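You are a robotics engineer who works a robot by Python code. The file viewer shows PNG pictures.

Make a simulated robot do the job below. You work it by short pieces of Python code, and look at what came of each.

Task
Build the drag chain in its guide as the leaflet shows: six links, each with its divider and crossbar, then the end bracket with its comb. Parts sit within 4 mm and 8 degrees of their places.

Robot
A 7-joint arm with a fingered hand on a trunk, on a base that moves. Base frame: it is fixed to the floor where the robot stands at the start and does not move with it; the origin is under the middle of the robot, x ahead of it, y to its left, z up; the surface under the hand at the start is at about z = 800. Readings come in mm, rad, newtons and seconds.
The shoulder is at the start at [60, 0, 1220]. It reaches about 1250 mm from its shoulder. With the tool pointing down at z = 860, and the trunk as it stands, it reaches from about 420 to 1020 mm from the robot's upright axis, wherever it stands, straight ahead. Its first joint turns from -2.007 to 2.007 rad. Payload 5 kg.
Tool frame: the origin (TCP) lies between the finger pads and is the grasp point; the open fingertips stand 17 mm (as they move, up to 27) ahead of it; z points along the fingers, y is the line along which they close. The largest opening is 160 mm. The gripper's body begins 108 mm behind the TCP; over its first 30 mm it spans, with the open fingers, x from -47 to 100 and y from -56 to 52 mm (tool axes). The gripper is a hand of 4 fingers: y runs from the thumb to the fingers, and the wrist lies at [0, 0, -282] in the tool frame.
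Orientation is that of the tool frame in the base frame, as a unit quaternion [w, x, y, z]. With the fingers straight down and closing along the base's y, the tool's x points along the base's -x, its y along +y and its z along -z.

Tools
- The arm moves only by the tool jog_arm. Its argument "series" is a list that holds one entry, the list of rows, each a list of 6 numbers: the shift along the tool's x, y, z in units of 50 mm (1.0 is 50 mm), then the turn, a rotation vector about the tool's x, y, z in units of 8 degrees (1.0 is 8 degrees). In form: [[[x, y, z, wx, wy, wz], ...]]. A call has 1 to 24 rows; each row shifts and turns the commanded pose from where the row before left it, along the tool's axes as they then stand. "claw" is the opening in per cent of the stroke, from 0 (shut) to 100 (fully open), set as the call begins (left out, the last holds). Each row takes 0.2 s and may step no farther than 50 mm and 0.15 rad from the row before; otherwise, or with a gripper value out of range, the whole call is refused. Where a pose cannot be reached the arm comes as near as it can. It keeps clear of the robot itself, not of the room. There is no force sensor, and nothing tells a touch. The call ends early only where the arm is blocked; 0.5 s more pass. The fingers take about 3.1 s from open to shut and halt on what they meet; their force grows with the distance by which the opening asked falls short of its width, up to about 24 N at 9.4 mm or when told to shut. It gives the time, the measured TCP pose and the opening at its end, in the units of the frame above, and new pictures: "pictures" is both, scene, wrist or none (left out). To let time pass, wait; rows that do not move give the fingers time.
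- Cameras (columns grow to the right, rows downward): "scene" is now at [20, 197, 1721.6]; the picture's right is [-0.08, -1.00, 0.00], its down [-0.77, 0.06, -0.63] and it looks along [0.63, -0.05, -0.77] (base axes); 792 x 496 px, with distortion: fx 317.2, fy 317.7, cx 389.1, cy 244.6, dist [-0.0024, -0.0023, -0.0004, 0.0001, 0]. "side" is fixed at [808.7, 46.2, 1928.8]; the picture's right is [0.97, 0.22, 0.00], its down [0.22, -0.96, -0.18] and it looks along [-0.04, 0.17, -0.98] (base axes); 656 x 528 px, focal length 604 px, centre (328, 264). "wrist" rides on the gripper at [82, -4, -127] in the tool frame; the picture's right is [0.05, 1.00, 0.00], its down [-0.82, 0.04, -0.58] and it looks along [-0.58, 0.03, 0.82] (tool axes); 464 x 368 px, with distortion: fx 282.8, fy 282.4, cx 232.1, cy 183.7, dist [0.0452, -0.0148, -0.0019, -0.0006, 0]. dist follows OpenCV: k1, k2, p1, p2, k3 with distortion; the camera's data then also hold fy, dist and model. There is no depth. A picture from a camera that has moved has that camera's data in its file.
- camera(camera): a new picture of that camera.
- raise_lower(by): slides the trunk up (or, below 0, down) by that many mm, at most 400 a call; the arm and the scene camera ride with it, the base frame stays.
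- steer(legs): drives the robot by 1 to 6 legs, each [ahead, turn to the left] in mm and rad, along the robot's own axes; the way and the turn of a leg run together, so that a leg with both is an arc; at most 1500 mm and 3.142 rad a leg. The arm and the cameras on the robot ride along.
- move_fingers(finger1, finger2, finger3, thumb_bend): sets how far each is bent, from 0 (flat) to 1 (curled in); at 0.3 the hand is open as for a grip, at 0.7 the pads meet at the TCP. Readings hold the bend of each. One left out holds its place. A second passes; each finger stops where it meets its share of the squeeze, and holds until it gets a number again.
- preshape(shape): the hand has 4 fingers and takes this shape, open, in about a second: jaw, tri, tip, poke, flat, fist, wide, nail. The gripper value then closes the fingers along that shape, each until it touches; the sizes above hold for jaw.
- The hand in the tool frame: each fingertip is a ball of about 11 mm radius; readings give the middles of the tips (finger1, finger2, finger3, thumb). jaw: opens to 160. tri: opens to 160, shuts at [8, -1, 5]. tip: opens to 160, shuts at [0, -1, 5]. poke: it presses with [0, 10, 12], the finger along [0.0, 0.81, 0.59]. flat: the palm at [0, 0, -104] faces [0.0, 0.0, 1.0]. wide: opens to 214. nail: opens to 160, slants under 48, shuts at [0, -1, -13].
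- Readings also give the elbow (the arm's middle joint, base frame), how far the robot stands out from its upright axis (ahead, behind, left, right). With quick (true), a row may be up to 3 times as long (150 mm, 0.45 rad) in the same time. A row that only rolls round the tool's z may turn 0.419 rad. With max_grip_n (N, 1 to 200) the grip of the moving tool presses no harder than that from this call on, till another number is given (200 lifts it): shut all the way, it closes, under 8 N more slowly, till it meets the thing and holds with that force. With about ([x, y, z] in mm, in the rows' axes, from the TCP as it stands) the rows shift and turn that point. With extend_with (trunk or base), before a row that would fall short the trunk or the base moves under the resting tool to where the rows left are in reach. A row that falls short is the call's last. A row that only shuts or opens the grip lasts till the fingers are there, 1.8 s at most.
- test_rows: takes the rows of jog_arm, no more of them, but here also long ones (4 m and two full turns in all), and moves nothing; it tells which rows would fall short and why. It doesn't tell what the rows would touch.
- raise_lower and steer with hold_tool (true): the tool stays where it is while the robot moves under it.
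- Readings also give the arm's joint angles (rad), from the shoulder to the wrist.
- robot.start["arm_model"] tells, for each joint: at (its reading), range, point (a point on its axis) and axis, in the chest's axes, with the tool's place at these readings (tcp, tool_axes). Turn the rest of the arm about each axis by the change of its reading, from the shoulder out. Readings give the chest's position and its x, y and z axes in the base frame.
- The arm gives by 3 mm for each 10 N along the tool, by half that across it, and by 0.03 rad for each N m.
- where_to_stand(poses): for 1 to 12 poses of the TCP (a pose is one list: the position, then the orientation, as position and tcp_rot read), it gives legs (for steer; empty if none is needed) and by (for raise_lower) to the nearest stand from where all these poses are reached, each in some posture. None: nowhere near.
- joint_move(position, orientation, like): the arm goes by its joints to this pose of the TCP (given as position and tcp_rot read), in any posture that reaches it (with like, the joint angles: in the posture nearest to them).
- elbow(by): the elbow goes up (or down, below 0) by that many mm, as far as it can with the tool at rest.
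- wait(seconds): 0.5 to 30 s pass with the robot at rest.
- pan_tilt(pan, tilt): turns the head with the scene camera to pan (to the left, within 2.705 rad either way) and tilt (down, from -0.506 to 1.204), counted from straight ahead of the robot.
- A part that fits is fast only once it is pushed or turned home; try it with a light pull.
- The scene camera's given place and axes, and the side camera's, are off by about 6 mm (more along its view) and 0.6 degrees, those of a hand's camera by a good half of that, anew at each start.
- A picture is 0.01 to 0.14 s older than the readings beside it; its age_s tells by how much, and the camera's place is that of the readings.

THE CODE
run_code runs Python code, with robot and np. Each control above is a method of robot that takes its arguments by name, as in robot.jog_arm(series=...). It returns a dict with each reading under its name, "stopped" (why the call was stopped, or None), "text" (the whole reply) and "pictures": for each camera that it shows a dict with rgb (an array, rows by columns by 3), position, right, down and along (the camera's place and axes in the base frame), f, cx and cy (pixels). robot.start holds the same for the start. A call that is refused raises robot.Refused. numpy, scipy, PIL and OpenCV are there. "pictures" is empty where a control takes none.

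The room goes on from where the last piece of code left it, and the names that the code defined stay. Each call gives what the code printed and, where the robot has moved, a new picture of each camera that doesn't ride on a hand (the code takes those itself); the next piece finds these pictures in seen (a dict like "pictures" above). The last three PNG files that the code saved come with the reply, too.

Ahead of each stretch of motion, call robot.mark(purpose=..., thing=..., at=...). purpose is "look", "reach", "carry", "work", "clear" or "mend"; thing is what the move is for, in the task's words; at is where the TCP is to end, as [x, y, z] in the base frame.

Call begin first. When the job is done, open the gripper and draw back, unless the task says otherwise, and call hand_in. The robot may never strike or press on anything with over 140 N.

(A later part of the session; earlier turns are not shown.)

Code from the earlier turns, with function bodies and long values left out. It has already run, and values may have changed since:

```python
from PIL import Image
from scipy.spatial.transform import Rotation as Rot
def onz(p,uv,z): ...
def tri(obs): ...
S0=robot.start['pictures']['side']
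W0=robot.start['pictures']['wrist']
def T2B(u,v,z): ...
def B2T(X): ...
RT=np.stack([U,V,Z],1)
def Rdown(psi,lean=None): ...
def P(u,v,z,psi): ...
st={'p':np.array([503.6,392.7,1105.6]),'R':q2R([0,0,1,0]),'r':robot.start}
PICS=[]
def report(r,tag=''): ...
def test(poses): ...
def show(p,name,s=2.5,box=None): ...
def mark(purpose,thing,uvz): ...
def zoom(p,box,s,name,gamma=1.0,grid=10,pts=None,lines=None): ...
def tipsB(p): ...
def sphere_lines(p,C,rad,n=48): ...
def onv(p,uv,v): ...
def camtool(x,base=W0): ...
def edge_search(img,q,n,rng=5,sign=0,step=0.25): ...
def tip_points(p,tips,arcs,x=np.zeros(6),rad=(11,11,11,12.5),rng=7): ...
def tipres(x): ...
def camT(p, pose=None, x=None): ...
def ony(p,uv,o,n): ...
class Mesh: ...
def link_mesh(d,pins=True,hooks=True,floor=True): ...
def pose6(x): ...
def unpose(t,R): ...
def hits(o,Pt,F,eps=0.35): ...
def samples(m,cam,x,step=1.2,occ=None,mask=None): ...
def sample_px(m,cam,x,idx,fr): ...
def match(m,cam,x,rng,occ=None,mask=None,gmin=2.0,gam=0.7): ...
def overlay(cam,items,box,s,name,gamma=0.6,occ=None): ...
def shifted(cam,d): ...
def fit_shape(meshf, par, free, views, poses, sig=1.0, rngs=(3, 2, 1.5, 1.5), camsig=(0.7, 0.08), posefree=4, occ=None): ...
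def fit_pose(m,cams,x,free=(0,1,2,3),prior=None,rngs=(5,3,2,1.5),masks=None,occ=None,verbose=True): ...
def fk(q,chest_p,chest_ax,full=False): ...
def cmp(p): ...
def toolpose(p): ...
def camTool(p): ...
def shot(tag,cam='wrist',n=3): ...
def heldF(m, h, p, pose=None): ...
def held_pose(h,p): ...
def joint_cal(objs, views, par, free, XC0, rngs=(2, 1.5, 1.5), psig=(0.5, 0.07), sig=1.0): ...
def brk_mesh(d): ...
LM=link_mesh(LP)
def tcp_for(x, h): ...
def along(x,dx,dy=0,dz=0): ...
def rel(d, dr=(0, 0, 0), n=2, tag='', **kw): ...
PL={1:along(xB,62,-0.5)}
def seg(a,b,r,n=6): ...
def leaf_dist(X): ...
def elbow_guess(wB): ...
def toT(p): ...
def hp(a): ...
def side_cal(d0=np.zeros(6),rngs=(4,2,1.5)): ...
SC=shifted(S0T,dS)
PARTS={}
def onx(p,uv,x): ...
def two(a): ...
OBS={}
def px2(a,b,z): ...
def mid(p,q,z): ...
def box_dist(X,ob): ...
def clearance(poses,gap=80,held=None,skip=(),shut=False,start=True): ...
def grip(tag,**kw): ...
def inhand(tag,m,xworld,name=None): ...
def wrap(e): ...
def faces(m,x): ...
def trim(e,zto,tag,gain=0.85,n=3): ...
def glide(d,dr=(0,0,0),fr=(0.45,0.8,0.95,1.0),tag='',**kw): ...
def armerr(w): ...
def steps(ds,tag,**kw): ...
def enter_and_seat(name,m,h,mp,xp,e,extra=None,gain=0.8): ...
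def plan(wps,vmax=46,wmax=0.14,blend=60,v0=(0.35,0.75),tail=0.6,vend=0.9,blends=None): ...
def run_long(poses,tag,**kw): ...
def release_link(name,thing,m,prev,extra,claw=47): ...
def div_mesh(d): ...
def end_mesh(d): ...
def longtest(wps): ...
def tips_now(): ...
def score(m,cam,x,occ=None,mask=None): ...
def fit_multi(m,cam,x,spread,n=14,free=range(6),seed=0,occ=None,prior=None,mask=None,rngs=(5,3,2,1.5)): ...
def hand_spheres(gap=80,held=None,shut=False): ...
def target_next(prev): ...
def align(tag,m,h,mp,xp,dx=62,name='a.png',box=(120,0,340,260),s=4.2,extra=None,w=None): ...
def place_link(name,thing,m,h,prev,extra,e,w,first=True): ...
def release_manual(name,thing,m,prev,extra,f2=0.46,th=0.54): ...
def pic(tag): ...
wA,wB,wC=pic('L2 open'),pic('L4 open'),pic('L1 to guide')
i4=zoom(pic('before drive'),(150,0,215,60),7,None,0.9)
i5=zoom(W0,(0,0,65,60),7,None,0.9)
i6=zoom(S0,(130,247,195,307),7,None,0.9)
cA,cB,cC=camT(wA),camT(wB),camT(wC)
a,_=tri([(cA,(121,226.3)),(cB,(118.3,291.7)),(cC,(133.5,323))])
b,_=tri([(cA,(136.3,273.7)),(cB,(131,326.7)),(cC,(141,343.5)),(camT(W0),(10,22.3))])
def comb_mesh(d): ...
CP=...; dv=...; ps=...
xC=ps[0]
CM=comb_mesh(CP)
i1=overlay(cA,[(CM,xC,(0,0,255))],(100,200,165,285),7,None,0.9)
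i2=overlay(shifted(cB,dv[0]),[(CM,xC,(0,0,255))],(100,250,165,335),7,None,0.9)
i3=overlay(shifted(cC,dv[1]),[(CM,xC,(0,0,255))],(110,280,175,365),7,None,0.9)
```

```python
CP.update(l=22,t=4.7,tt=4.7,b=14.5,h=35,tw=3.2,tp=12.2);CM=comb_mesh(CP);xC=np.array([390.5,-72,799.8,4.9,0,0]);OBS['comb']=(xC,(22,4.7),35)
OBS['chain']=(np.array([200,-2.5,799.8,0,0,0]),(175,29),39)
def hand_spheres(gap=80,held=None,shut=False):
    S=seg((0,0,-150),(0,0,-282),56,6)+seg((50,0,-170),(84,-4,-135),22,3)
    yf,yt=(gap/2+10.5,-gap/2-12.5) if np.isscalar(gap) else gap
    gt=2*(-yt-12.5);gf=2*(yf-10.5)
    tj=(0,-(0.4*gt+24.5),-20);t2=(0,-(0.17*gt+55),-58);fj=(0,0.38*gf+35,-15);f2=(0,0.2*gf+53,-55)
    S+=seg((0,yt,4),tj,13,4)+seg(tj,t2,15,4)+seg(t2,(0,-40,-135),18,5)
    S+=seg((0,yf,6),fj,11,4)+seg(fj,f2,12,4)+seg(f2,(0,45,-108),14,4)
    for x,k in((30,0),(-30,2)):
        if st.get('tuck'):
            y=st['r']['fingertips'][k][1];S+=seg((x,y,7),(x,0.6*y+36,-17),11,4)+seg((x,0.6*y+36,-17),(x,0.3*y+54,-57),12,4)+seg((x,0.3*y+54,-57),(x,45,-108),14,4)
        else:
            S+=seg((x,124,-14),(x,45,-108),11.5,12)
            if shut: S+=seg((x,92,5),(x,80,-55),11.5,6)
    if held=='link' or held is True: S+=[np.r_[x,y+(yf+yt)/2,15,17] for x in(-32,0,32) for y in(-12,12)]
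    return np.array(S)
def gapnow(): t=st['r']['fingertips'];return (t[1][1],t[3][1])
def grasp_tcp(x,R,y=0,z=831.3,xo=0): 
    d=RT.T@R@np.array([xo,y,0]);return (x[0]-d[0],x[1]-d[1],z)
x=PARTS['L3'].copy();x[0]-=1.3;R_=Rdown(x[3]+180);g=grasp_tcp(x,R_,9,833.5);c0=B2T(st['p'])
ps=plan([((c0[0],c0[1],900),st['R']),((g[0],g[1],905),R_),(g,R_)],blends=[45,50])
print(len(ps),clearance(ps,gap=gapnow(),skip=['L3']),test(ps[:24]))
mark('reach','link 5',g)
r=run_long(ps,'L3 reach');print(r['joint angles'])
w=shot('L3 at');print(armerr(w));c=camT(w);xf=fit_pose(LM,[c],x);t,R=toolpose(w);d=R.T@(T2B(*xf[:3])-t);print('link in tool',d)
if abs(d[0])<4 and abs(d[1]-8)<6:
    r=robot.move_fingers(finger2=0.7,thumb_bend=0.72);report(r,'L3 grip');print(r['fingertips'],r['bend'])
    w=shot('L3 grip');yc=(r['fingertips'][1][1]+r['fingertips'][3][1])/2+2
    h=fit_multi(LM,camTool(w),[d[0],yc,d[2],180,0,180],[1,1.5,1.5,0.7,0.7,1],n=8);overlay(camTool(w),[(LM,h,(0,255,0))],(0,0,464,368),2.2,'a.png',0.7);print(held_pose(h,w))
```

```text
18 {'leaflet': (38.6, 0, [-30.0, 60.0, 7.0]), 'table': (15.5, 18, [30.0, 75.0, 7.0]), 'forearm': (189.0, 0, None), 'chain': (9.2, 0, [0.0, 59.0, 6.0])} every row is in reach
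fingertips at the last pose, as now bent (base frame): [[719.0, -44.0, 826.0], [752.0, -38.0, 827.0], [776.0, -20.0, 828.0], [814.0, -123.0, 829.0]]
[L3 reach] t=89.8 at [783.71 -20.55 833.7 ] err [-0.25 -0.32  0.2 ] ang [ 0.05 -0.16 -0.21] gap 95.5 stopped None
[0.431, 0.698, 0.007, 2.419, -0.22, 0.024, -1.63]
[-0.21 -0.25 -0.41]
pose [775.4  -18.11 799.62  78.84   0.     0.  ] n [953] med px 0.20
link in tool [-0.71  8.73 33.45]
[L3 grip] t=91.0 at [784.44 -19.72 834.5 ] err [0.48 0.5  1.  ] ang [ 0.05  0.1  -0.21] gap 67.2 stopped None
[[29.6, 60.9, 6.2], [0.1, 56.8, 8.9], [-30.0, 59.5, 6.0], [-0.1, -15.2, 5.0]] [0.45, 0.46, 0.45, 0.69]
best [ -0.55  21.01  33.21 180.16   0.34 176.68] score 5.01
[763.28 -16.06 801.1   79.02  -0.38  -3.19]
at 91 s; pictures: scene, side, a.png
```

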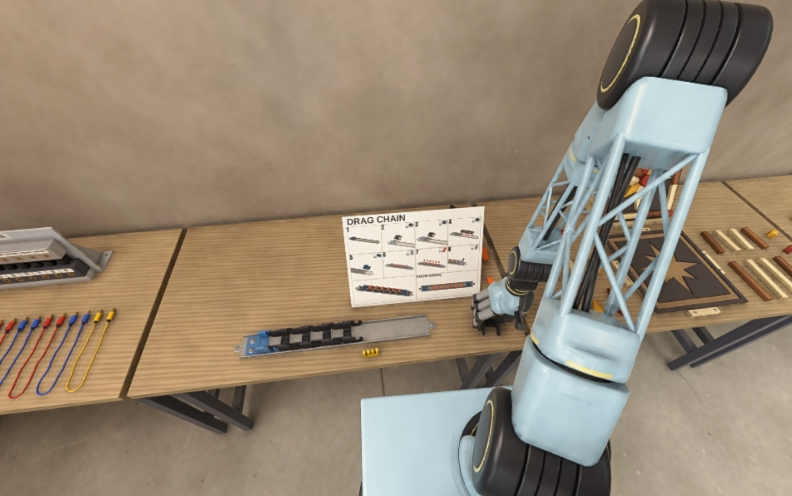

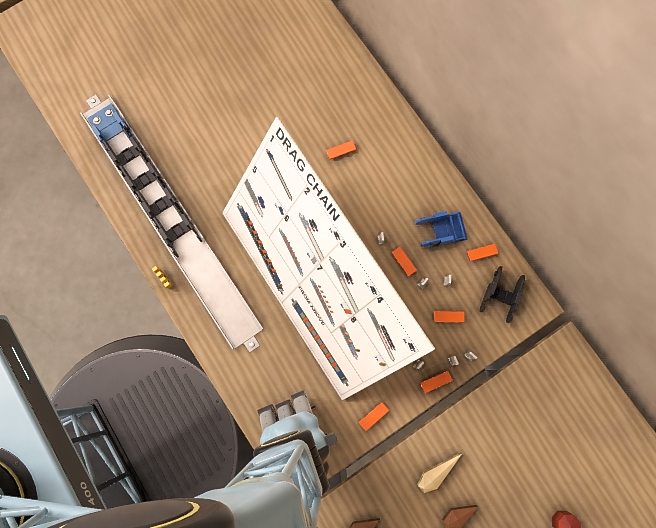

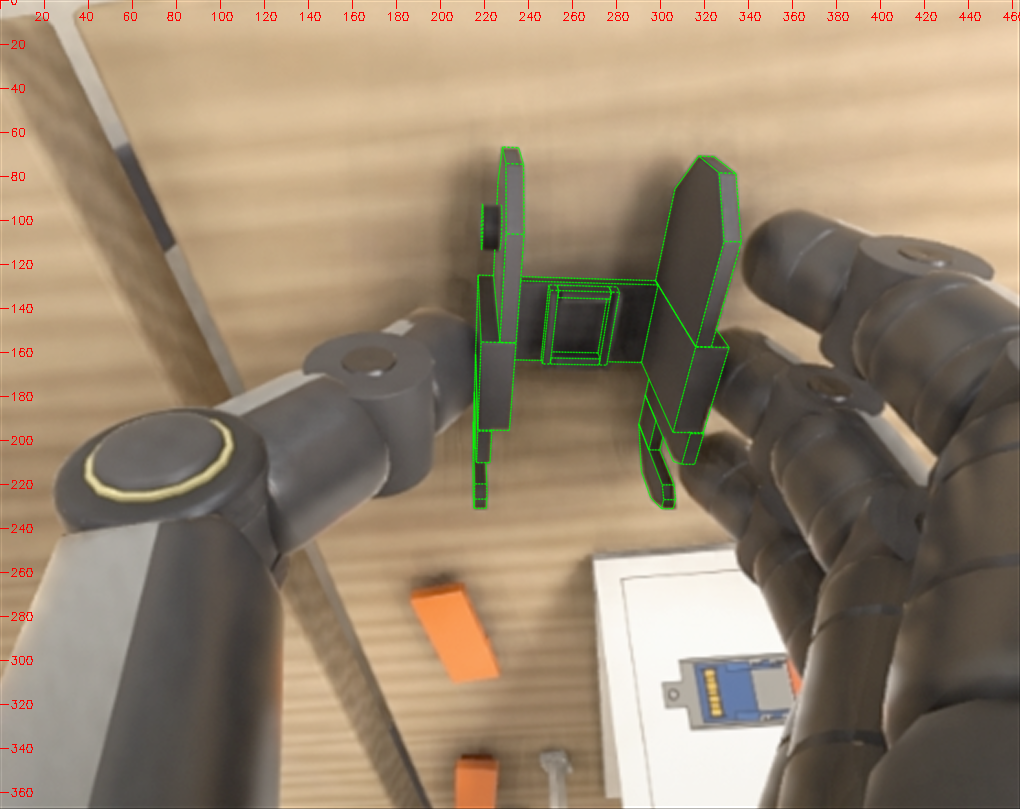

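```python
r=robot.move_fingers(finger1=0.4,finger3=0.4);report(r,'ease');print(r['fingertips'],r['bend'])
w=shot('L3 ease');h=fit_pose(LM,[camTool(w)],h,free=range(6),rngs=(3,2,1.5));del OBS['L3']
tgt=target_next(PL[4]);tg=tcp_for(along(tgt,0,0,36.5),h);print(tgt,tg[0])
g=B2T(st['p'])
ps=plan([((g[0],g[1],895),st['R']),((tg[0][0]+25,tg[0][1],902),tg[1]),tg],blends=[45,35])
print(len(ps),clearance(ps,gap=gapnow(),held=True),test(ps[:24]))
yf,yt=gapnow();print(clearance([(T2B(*(tg[0]-[0,0,36.5])),tg[1])],gap=(yf+10,yt-8),start=False))
```

```text
[ease] t=92.0 at [784.37 -19.65 834.4 ] err [0.41 0.57 0.9 ] ang [ 0.05  0.1  -0.21] gap 68.8 stopped None
[[29.5, 70.7, 6.5], [0.5, 65.3, 9.1], [-29.6, 71.7, 5.1], [0.1, -7.4, 2.0]] [0.4, 0.43, 0.4, 0.72]
pose [ -0.84  20.13  33.68 180.08   0.79 174.54] n [499] med px 0.24
[390.5   -1.98 802.9   -0.43   0.     0.  ] [389.98 -25.22 871.02]
17 {'leaflet': (54.7, 0, [-32.0, 41.0, 15.0]), 'table': (1.5, 0, [-32.0, 17.0, 15.0]), 'forearm': (192.7, 0, None), 'chain': (2.3, 17, [32.0, 17.0, 15.0])} would fall short: row 7, 8, 9, 10, 11, 12, 13, 15 (row 7: joint 4 at its end (1 is at the shoulder); short by 12.0 mm and 0.052 rad; another posture of the arm reaches the last pose; with extend_with the robot looks for a place from which the rows are in reach)
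fingertips at the last pose, as now bent (base frame): [[523.0, 251.0, 873.0], [541.0, 227.0, 869.0], [567.0, 211.0, 872.0], [491.0, 174.0, 869.0]]
{'leaflet': (39.4, 0, [0.0, 75.0, 6.0]), 'table': (16.1, 0, [0.0, -15.0, 4.0]), 'forearm': (219.7, 0, None), 'chain': (4.2, 0, [0.0, -15.0, 4.0]), 'comb': (6.7, 0, [0.0, -27.0, -20.0])}
at 92 s; pictures: scene, side
```

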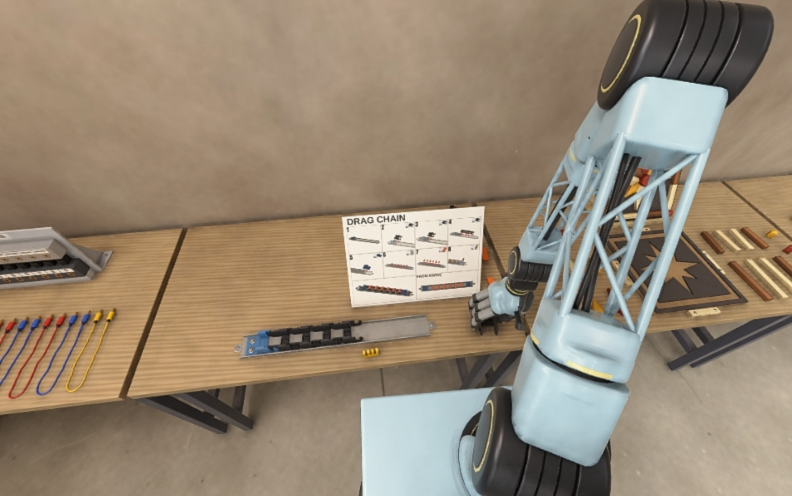

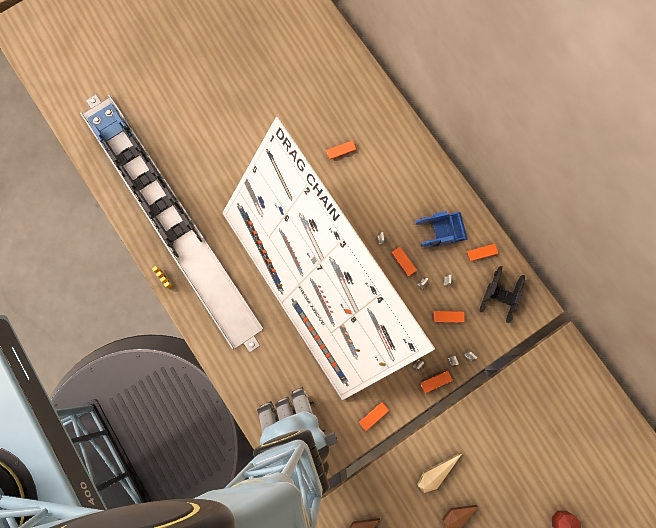

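```python
mark('mend','link 5',B2T(st['p'])+[-22,4,0])
r=robot.move_fingers(thumb_bend=0.55);report(r,'thumb back');print(r['fingertips'],r['bend'])
w=shot('L3 free');c=camT(w)
t,R=toolpose(w);x0=np.r_[B2T(t+R@[-0.5,28,33]),79,0,0];x0[2]=799.6
xf=fit_multi(LM,c,x0,[3,1,0,1.5,0,0],free=(0,1,3),n=10);xf=fit_pose(LM,[c],xf,free=range(6),rngs=(2,1.5));d=R.T@(T2B(*xf[:3])-t);print('link in tool',d)
overlay(c,[(LM,xf,(0,255,0))],(0,0,464,368),2.2,'a.png',0.7);
```

```text
[thumb back] t=93.3 at [784.27 -20.85 833.4 ] err [ 0.31 -0.62 -0.1 ] ang [-0.05 -0.1  -0.21] gap 100.9 stopped None
[[29.5, 70.7, 6.5], [0.5, 65.3, 9.1], [-29.6, 71.7, 5.1], [0.2, -42.0, 4.4]] [0.4, 0.43, 0.4, 0.55]
best [758.14 -15.11 799.6   79.1    0.     0.  ] score 5.24
pose [758.23 -15.03 799.62  79.09  -0.35  -0.2 ] n [1057] med px 0.22
link in tool [-0.42 26.71 33.31]
at 93 s; pictures: scene, side, a.png
```

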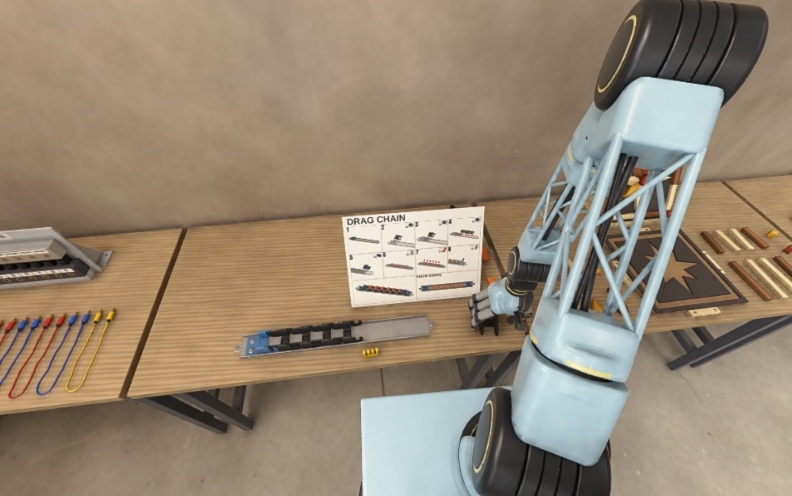

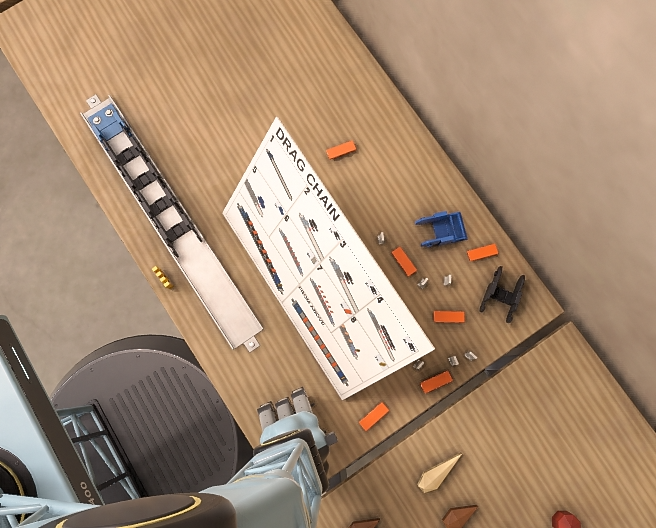

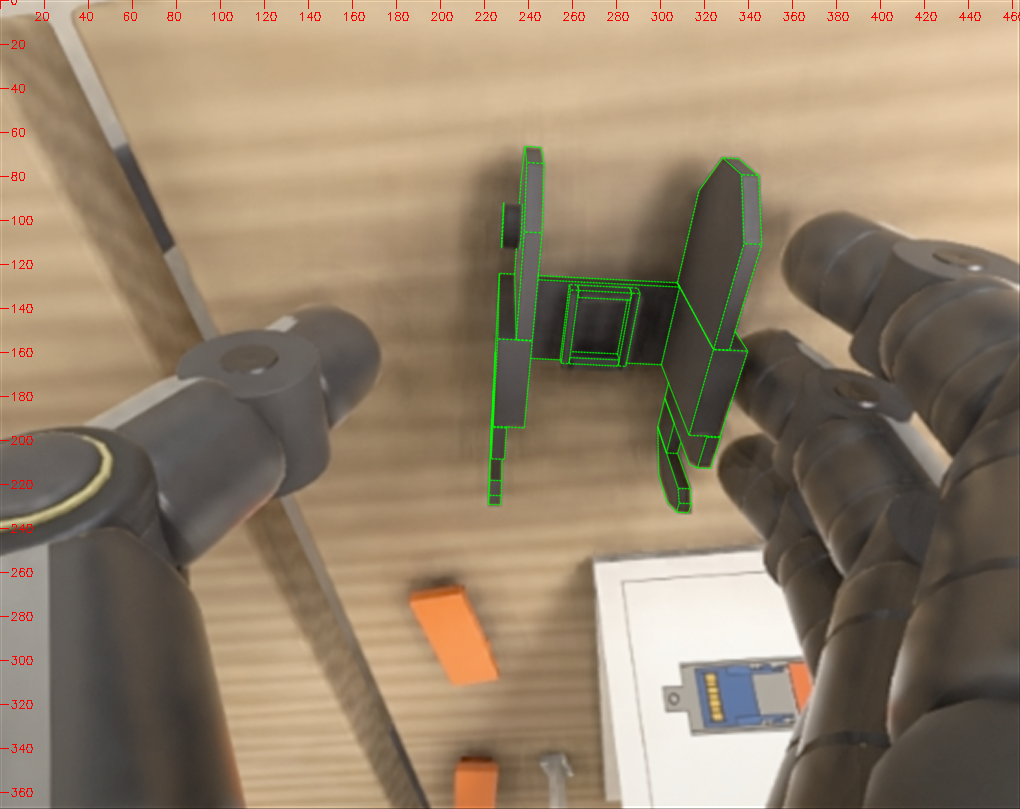

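```python
dv=RT.T@st['R']@np.array([0,23.3,0])
r=glide((dv[0],dv[1],-1),fr=(0.25,0.6,0.85,0.96,1),tag='L3 centre')
r=robot.move_fingers(finger2=0.7,thumb_bend=0.59);report(r,'L3 regrip');print(r['fingertips'],r['bend'])
w=shot('L3 regrip');yc=(r['fingertips'][1][1]+r['fingertips'][3][1])/2+1.5
h=fit_multi(LM,camTool(w),[-0.5,3,32.3,180,0,180],[1,1.5,1.5,0.7,0.7,1],n=8);overlay(camTool(w),[(LM,h,(0,255,0))],(0,0,464,368),2.2,'a.png',0.7);print(held_pose(h,w))
```

```text
[L3 centre] t=94.6 at [761.05 -14.54 832.1 ] err [-0.01  1.41 -0.4 ] ang [-0.05 -0.1  -0.21] gap 101.0 stopped None
[L3 regrip] t=95.9 at [761.11 -14.61 832.2 ] err [ 0.06  1.34 -0.3 ] ang [ 0.    0.   -0.21] gap 95.3 stopped None
[[29.5, 70.7, 6.5], [0.3, 39.4, 9.7], [-29.6, 71.7, 5.1], [0.0, -35.9, 4.3]] [0.4, 0.55, 0.4, 0.58]
best [  0.54   2.86  32.86 179.61   0.42 179.34] score 4.89
[757.45 -15.06 799.61  79.52  -0.46  -0.69]
at 96 s; pictures: scene, side, a.png
```

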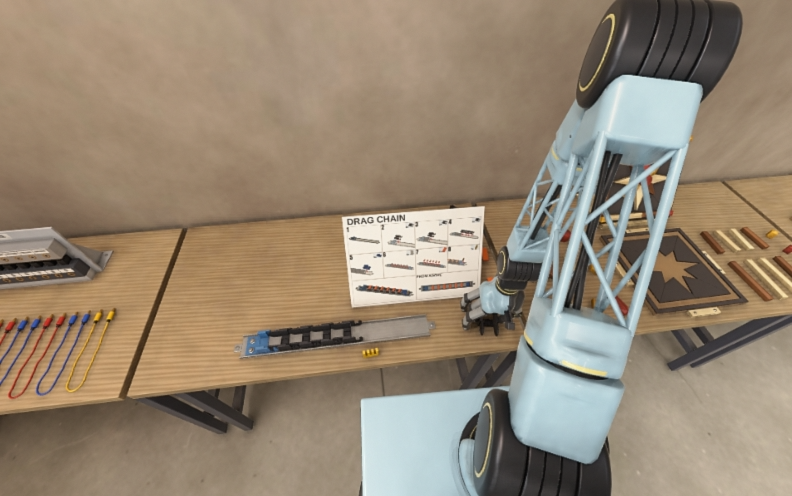

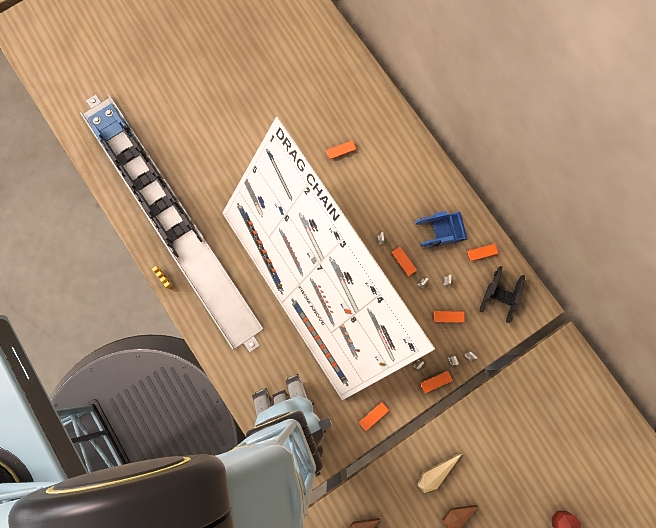

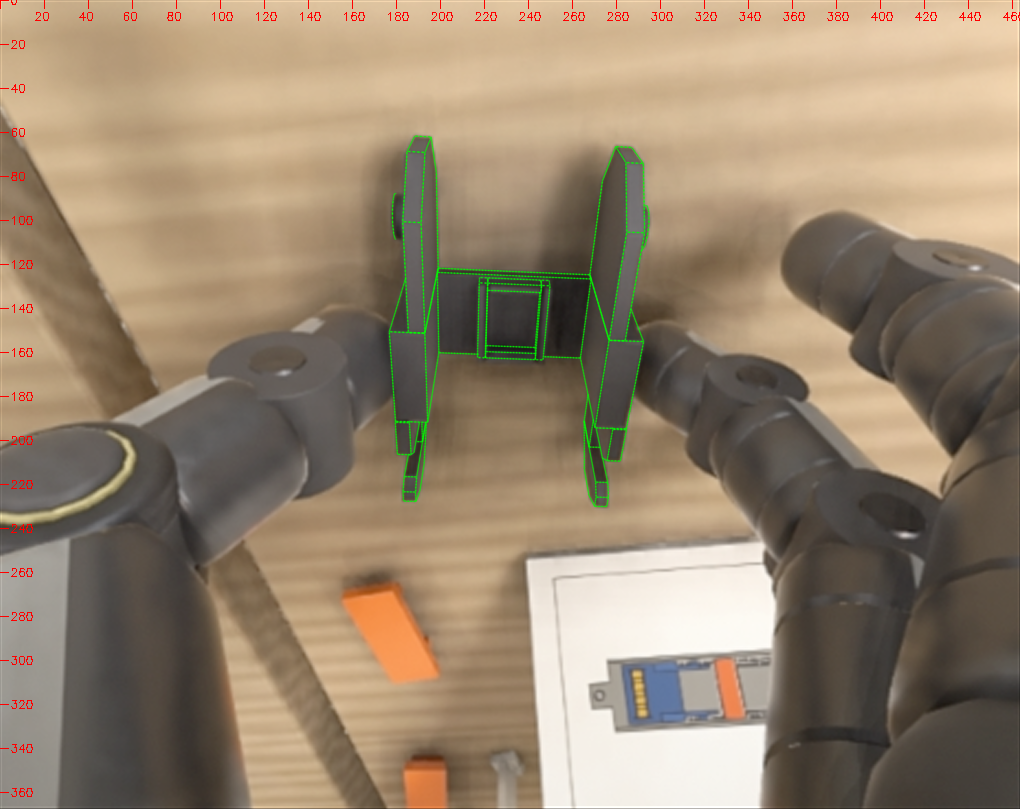

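```python
tgt=target_next(PL[4]);tg=tcp_for(along(tgt,0,0,36.5),h);print(tgt,tg[0])
g=B2T(st['p'])
ps=plan([((g[0],g[1],895),st['R']),((590,18,905),Rdown(222)),((tg[0][0]+20,tg[0][1],902),tg[1]),tg],blends=[45,80,35])
tt=test(ps[:24]);print(len(ps),clearance(ps,gap=gapnow(),held=True),tt)
yf,yt=gapnow();print(clearance([(T2B(*(tg[0]-[0,0,36.5])),tg[1])],gap=(yf+10,yt-8),start=False))
if tt.startswith('every'):
    mark('carry','link 5',tg[0]-[0,0,36.5])
    r=run_long(ps,'L3 carry');print(r['joint angles'])
    w,h,e,xb,xl=align('L3 over',LM,h,LM,PL[4],extra=faces(LM,PL[3]));print(armerr(w))
```

```text
[390.5   -1.98 802.9   -0.43   0.     0.  ] [391.23  -5.23 872.22]
17 {'leaflet': (36.7, 9, [-30.0, 72.0, 7.0]), 'table': (0.5, 0, [-32.0, -10.0, 15.0]), 'forearm': (188.0, 0, None), 'chain': (1.5, 17, [32.0, -10.0, 15.0])} every row is in reach
fingertips at the last pose, as now bent (base frame): [[538.0, 265.0, 868.0], [538.0, 222.0, 863.0], [582.0, 224.0, 867.0], [486.0, 168.0, 868.0]]
{'leaflet': (22.5, 0, [-30.0, 72.0, 7.0]), 'table': (18.2, 0, [0.0, -44.0, 4.0]), 'forearm': (183.1, 0, None), 'chain': (10.5, 0, [0.0, -44.0, 4.0]), 'comb': (3.7, 0, [0.0, -46.0, -4.0])}
[L3 carry] t=99.8 at [391.04  -3.49 873.  ] err [-0.19  1.73  0.78] ang [-0.15  0.16 -0.12] gap 92.2 stopped None
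[-0.738, 0.623, -0.22, 2.388, 0.805, 0.182, -0.262]
pose [  0.05   3.12  33.51 179.56   0.68 180.04] n [549] med px 0.26
prev [328.35  -0.9  803.49  -0.11   0.     0.  ] part - place [ 0.76  0.85 36.34 -0.44 -0.09  0.61]
[0.21 1.61 1.1 ]
at 100 s; pictures: scene, side, a.png
```

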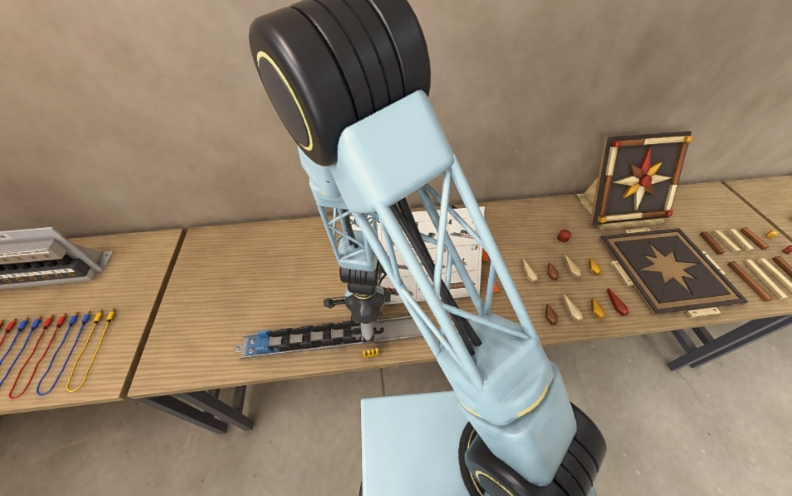

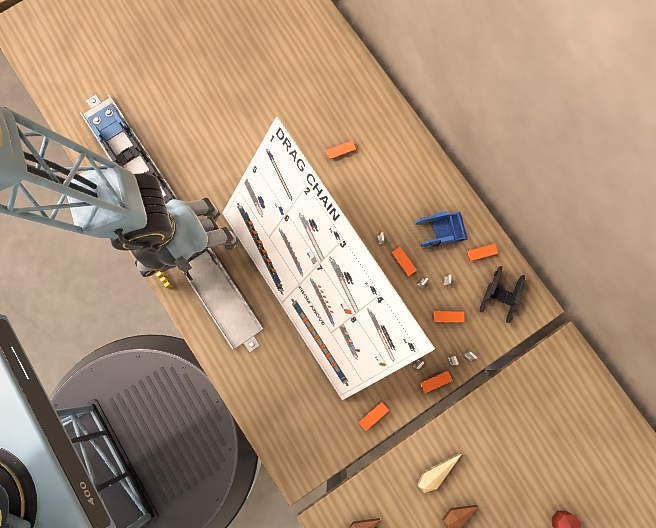

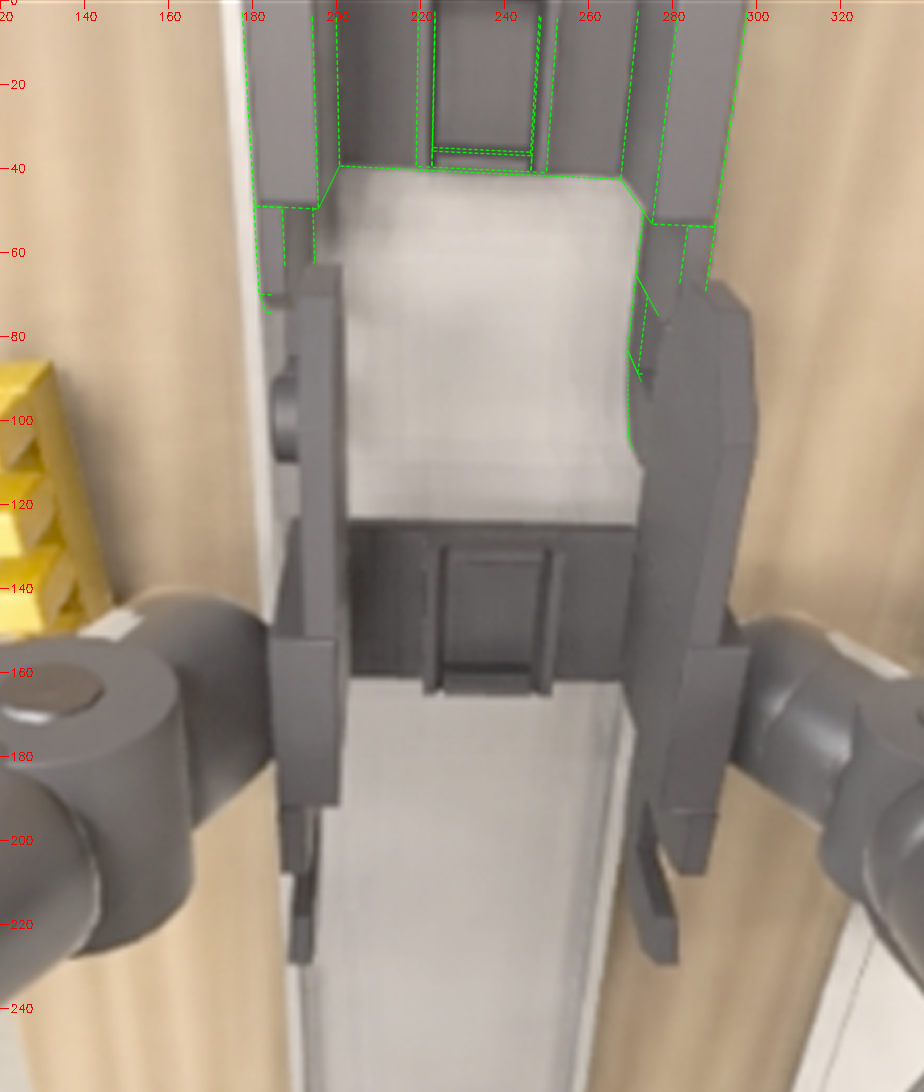

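```python
print(st['r']['fingertips'],st['r']['bend'],tips_now())
h=fit_multi(LM,camTool(w),[0.3,5.5,33,179.6,0.4,178],[1,1.5,1,0.7,0.7,1.5],n=10)
w,h,e,xb,xl=align('L3 over',LM,h,LM,PL[4],extra=faces(LM,PL[3]),w=w)
overlay(camTool(w),[(LM,h,(0,255,0))],(120,0,340,260),4.2,'b.png',0.7);
```

```text
[[29.5, 70.7, 6.5], [-0.4, 41.1, 10.3], [-29.6, 71.7, 5.1], [-0.1, -33.0, 2.7]] [0.4, 0.54, 0.4, 0.59] [[ 31.13  70.23   5.25]
 [  1.16  42.09   9.71]
 [-29.01  71.33   5.82]
 [  1.06 -32.8    2.85]]
best [  0.39   5.06  32.64 179.52   0.57 177.29] score 5.75
pose [  0.39   5.06  32.64 179.52   0.57 177.29] n [907] med px 0.18
prev [328.36  -0.91 803.48  -0.12   0.     0.  ] part - place [ 0.45  2.82 37.24 -0.38  0.02 -2.14]
at 100 s; pictures: scene, side, a.png, b.png
```

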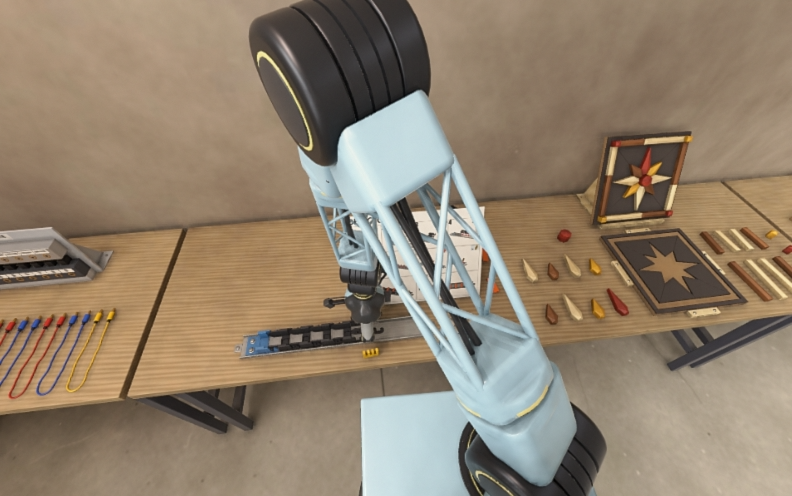

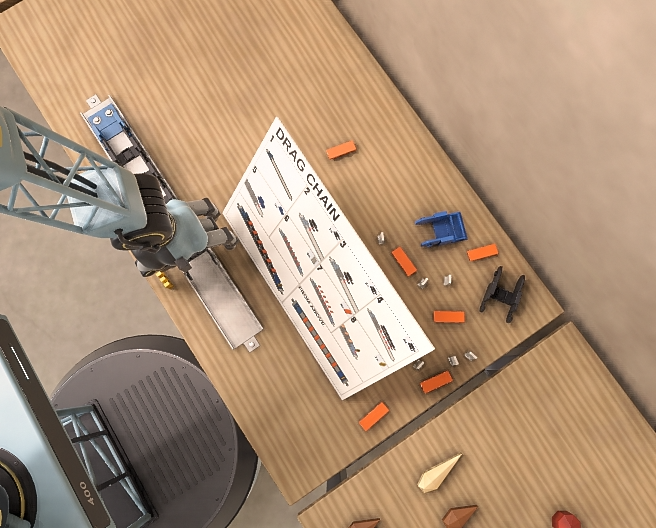

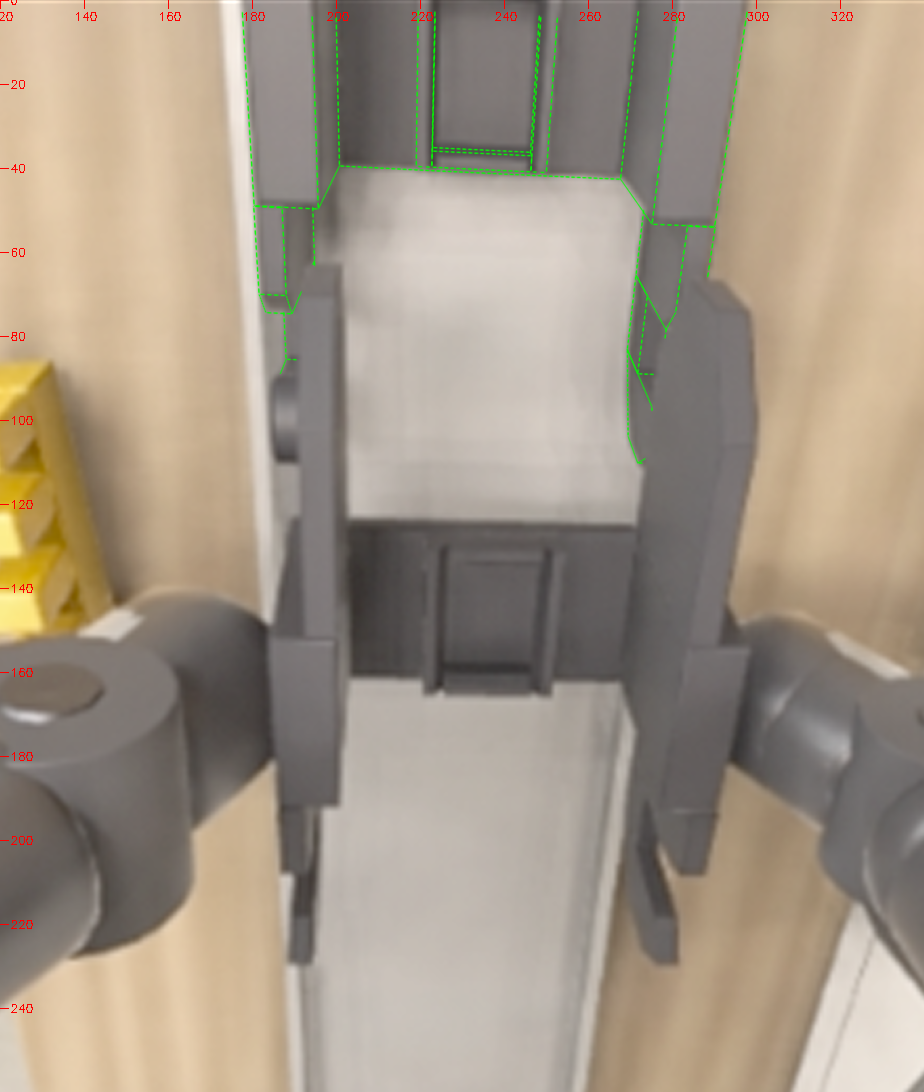

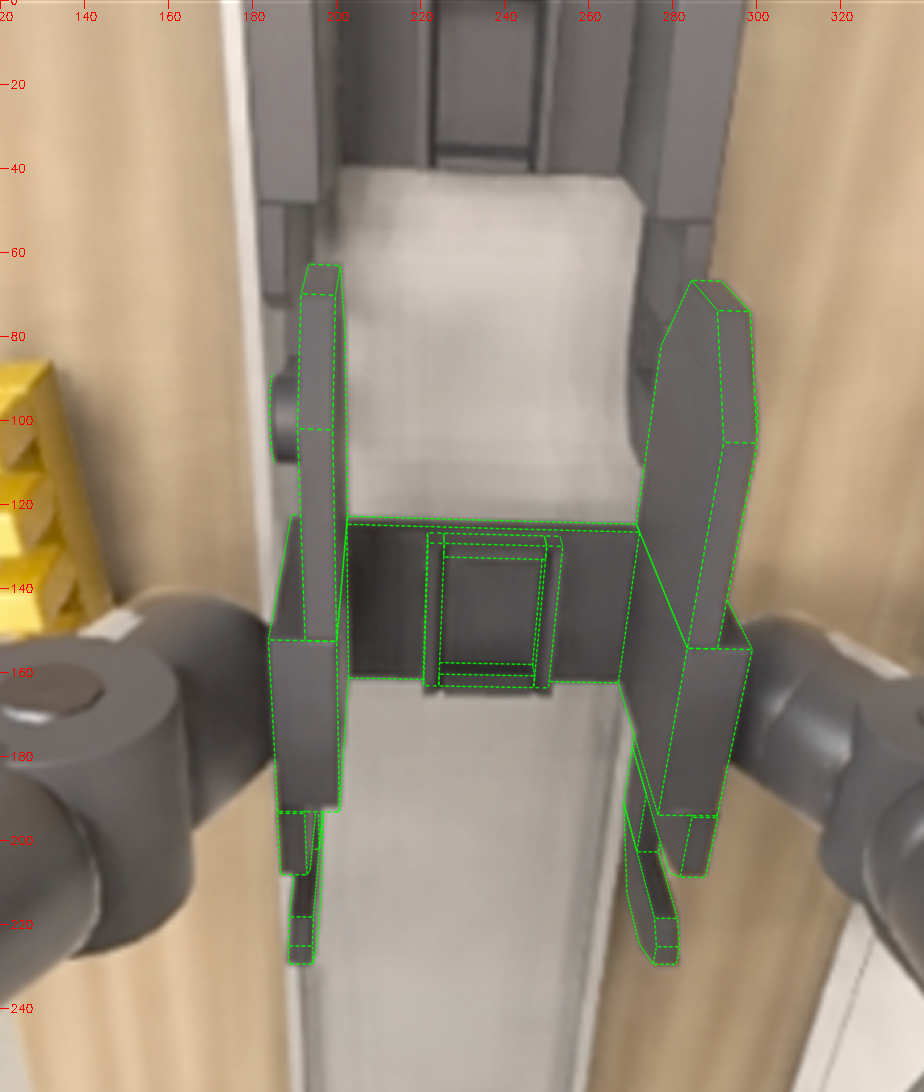

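```python
def align(tag,m,h,mp,xp,dx=62,name='a.png',box=(120,0,340,260),s=4.2,extra=None,w=None):
    w=w or shot(tag);ct=camTool(w);h1=fit_pose(m,[ct],h,free=range(6),rngs=(3,2,1.5),verbose=False);n=len(match(m,ct,h1,1.2)[0]);n0=len(samples(m,ct,h1)[0])
    if n<0.62*n0 or np.abs(wrap(h1-h))[:3].max()>0.7: h1=fit_multi(m,ct,h1,[1,1.5,1,0.7,0.7,1.5],n=8)
    h=h1;print('in hand',h,n,n0);occ=heldF(m,h,w);c=camT(w)
    if extra is not None: occ=np.vstack([occ,extra])
    best=None
    for dv in(0,-0.9,0.9):
        x0=np.array(xp,float);x0[1]+=dv
        y=fit_pose(mp,[c],x0,occ=occ,free=(0,1),rngs=(2.5,1.5),verbose=False);y=fit_pose(mp,[c],y,occ=occ,free=(0,1,2,3),prior=[3,3,0.3,0.1,1,1],rngs=(1.5,1.2),verbose=False)
        sc=score(mp,c,y,occ)
        if best is None or sc>best[0]: best=(sc,y)
    xb=best[1];xl=held_pose(h,w);e=wrap(xl-along(xb,dx));print('prev',xb,'part - place',e)
    overlay(c,[(mp,xb,(0,255,0))],box,s,name,0.6,occ=occ);return w,h,e,xb,xl
def glide_part(h,d,dr,tag,**kw):
    # shift the held part by d and turn it by dr (table axes) about its own origin
    arm=RT.T@st['R']@h[:3];Rr=Rot.from_rotvec(np.radians(dr)).as_matrix()
    return glide(np.array(d)+arm-Rr@arm,dr,tag=tag,**kw)
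def place_link(name,thing,m,h,prev,extra,e,w,first=True):
    ae=armerr(w) if first else np.zeros(3)
    for it in range(3):
        yp=e[1]-31*np.radians(e[3])
        if it>0 and abs(yp)<0.8 and abs(e[0])<1.8: break
        k=0.5 if it==0 else 0
        dr=[-e[5]+0.3 if abs(e[5]-0.3)>0.6 else 0,-e[4] if abs(e[4])>0.7 else 0,-(e[3]-np.clip(e[3],-0.7,0.7))]
        glide_part(h,(-(e[0]-k*ae[0])*0.9,-(yp-k*ae[1])*0.9,min(0,33.8-e[2])),dr,name+' trim')
        w,h,e,xb,xl=align(name+' trim',m,h,LM,prev,extra=extra);print('arm',armerr(w))
    else:
        yp=e[1]-31*np.radians(e[3])
        if abs(yp)>0.8: return False,h,e
    mark('work',thing,B2T(st['p'])-[0,0,e[2]])
    return enter_and_seat(name,m,h,LM,prev,e,extra=extra)
ok,h,e=place_link('L3','link 5',LM,h,PL[4],faces(LM,PL[3]),e,w);print(ok,st['r']['fingertips'],st['r']['bend'])
```

```text
[L3 trim] t=100.9 at [389.58  -7.34 868.9 ] err [-1.35  1.26  0.39] ang [-0.25 -0.17 -0.03] gap 92.2 stopped None
best [  0.33   5.08  32.73 179.55   0.53 177.34] score 5.67
in hand [  0.33   5.08  32.73 179.55   0.53 177.34] 704 1216
prev [327.85  -1.26 803.61  -0.16   0.     0.  ] part - place [ 0.06  0.16 33.   -0.38 -0.29  0.21]
arm [-0.64  0.61  0.53]
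[L3 enter] t=102.3 at [388.51  -7.52 858.2 ] err [-2.36  1.38 -0.31] ang [-0.14 -0.12 -0.03] gap 92.2 stopped None
best [  0.29   5.08  32.81 179.53   0.5  177.34] score 5.58
in hand [  0.29   5.08  32.81 179.53   0.5  177.34] 713 1216
prev [327.66  -1.25 803.42  -0.06   0.     0.  ] part - place [-0.23  0.38 22.91 -0.39 -0.19  0.24]
[L3 seat] t=104.2 at [389.49  -7.69 834.4 ] err [-1.56  1.2   1.3 ] ang [-0.14 -0.12 -0.03] gap 91.6 stopped None
best [  0.09   5.27  32.69 179.3    0.53 177.2 ] score 5.20
in hand [  0.09   5.27  32.69 179.3    0.53 177.2 ] 659 1215
prev [328.1   -0.8  802.6   -0.06   0.     0.  ] part - place [-0.27  0.48 -0.8  -0.21 -0.27  0.13]
True [[29.5, 70.7, 6.5], [-0.4, 41.1, 10.3], [-29.6, 71.7, 5.1], [0.0, -32.9, 2.7]] [0.4, 0.54, 0.4, 0.59]
at 104 s; pictures: scene, side, a.png
```

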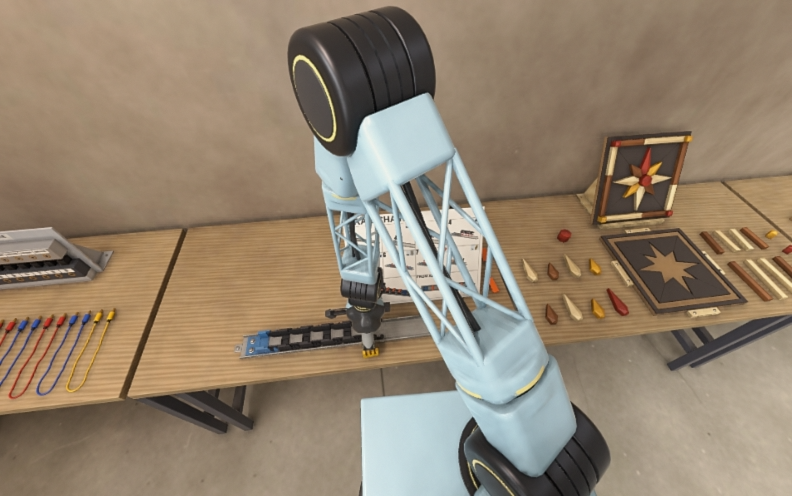

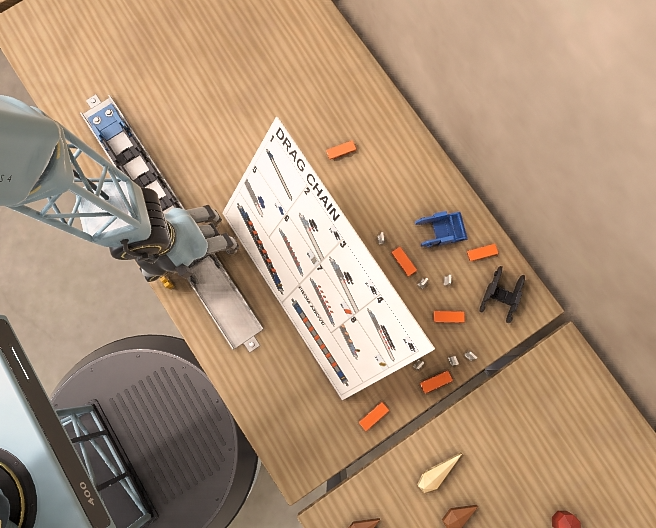

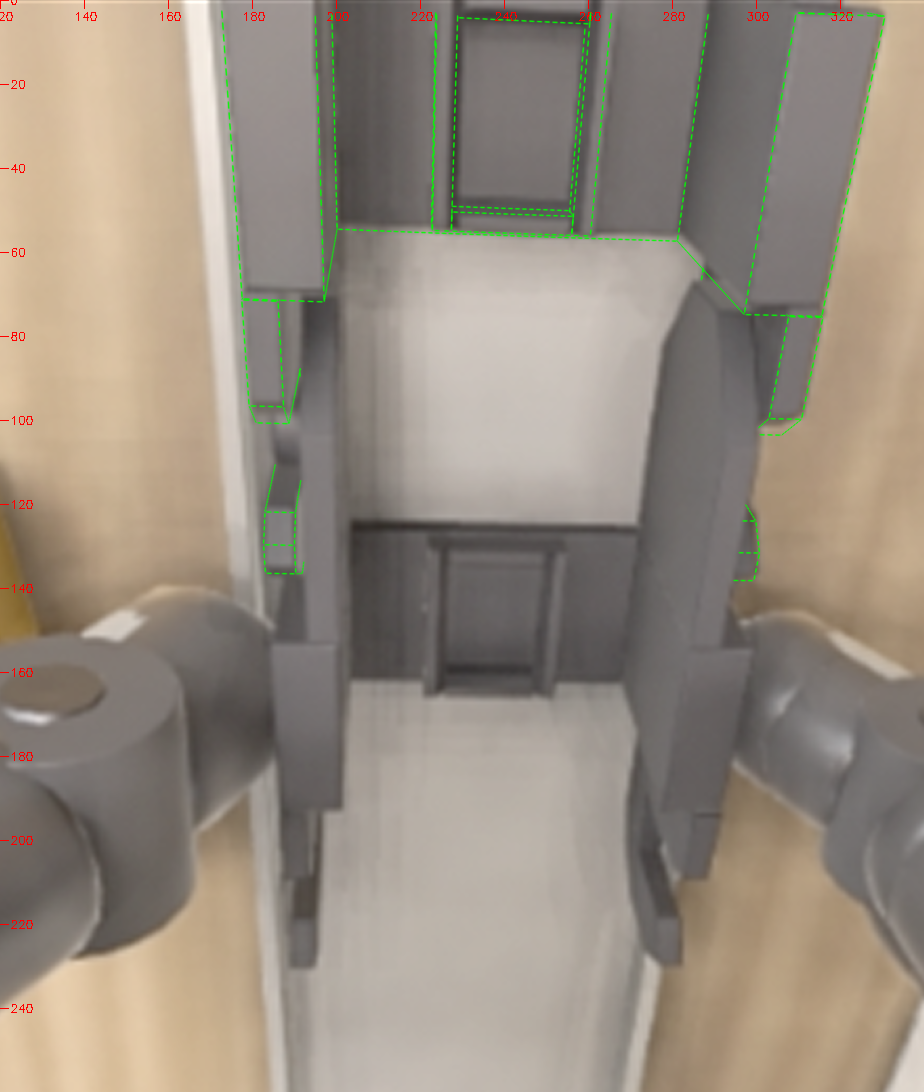

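```python
x5,x4=release_manual('L3','link 5',LM,PL[4],faces(LM,PL[3]),f2=0.48,th=0.56)
```

```text
[L3 open] t=105.4 at [389.53  -6.42 833.8 ] err [-1.52  2.48  0.7 ] ang [-0.18 -0.01 -0.18] gap 99.4 stopped None
[[29.5, 70.7, 6.5], [0.2, 55.1, 6.9], [-29.6, 71.7, 5.1], [0.4, -41.2, 3.7]] [0.4, 0.48, 0.4, 0.56]
pose [389.33  -0.68 802.38  -0.09   0.     0.  ] n [634] med px 0.16
pose [327.8   -1.3  803.16  -0.08   0.     0.  ] n [244] med px 0.15
rel [-0.47  0.71 -0.78 -0.    0.    0.  ]
at 105 s; pictures: scene, side, b.png
```

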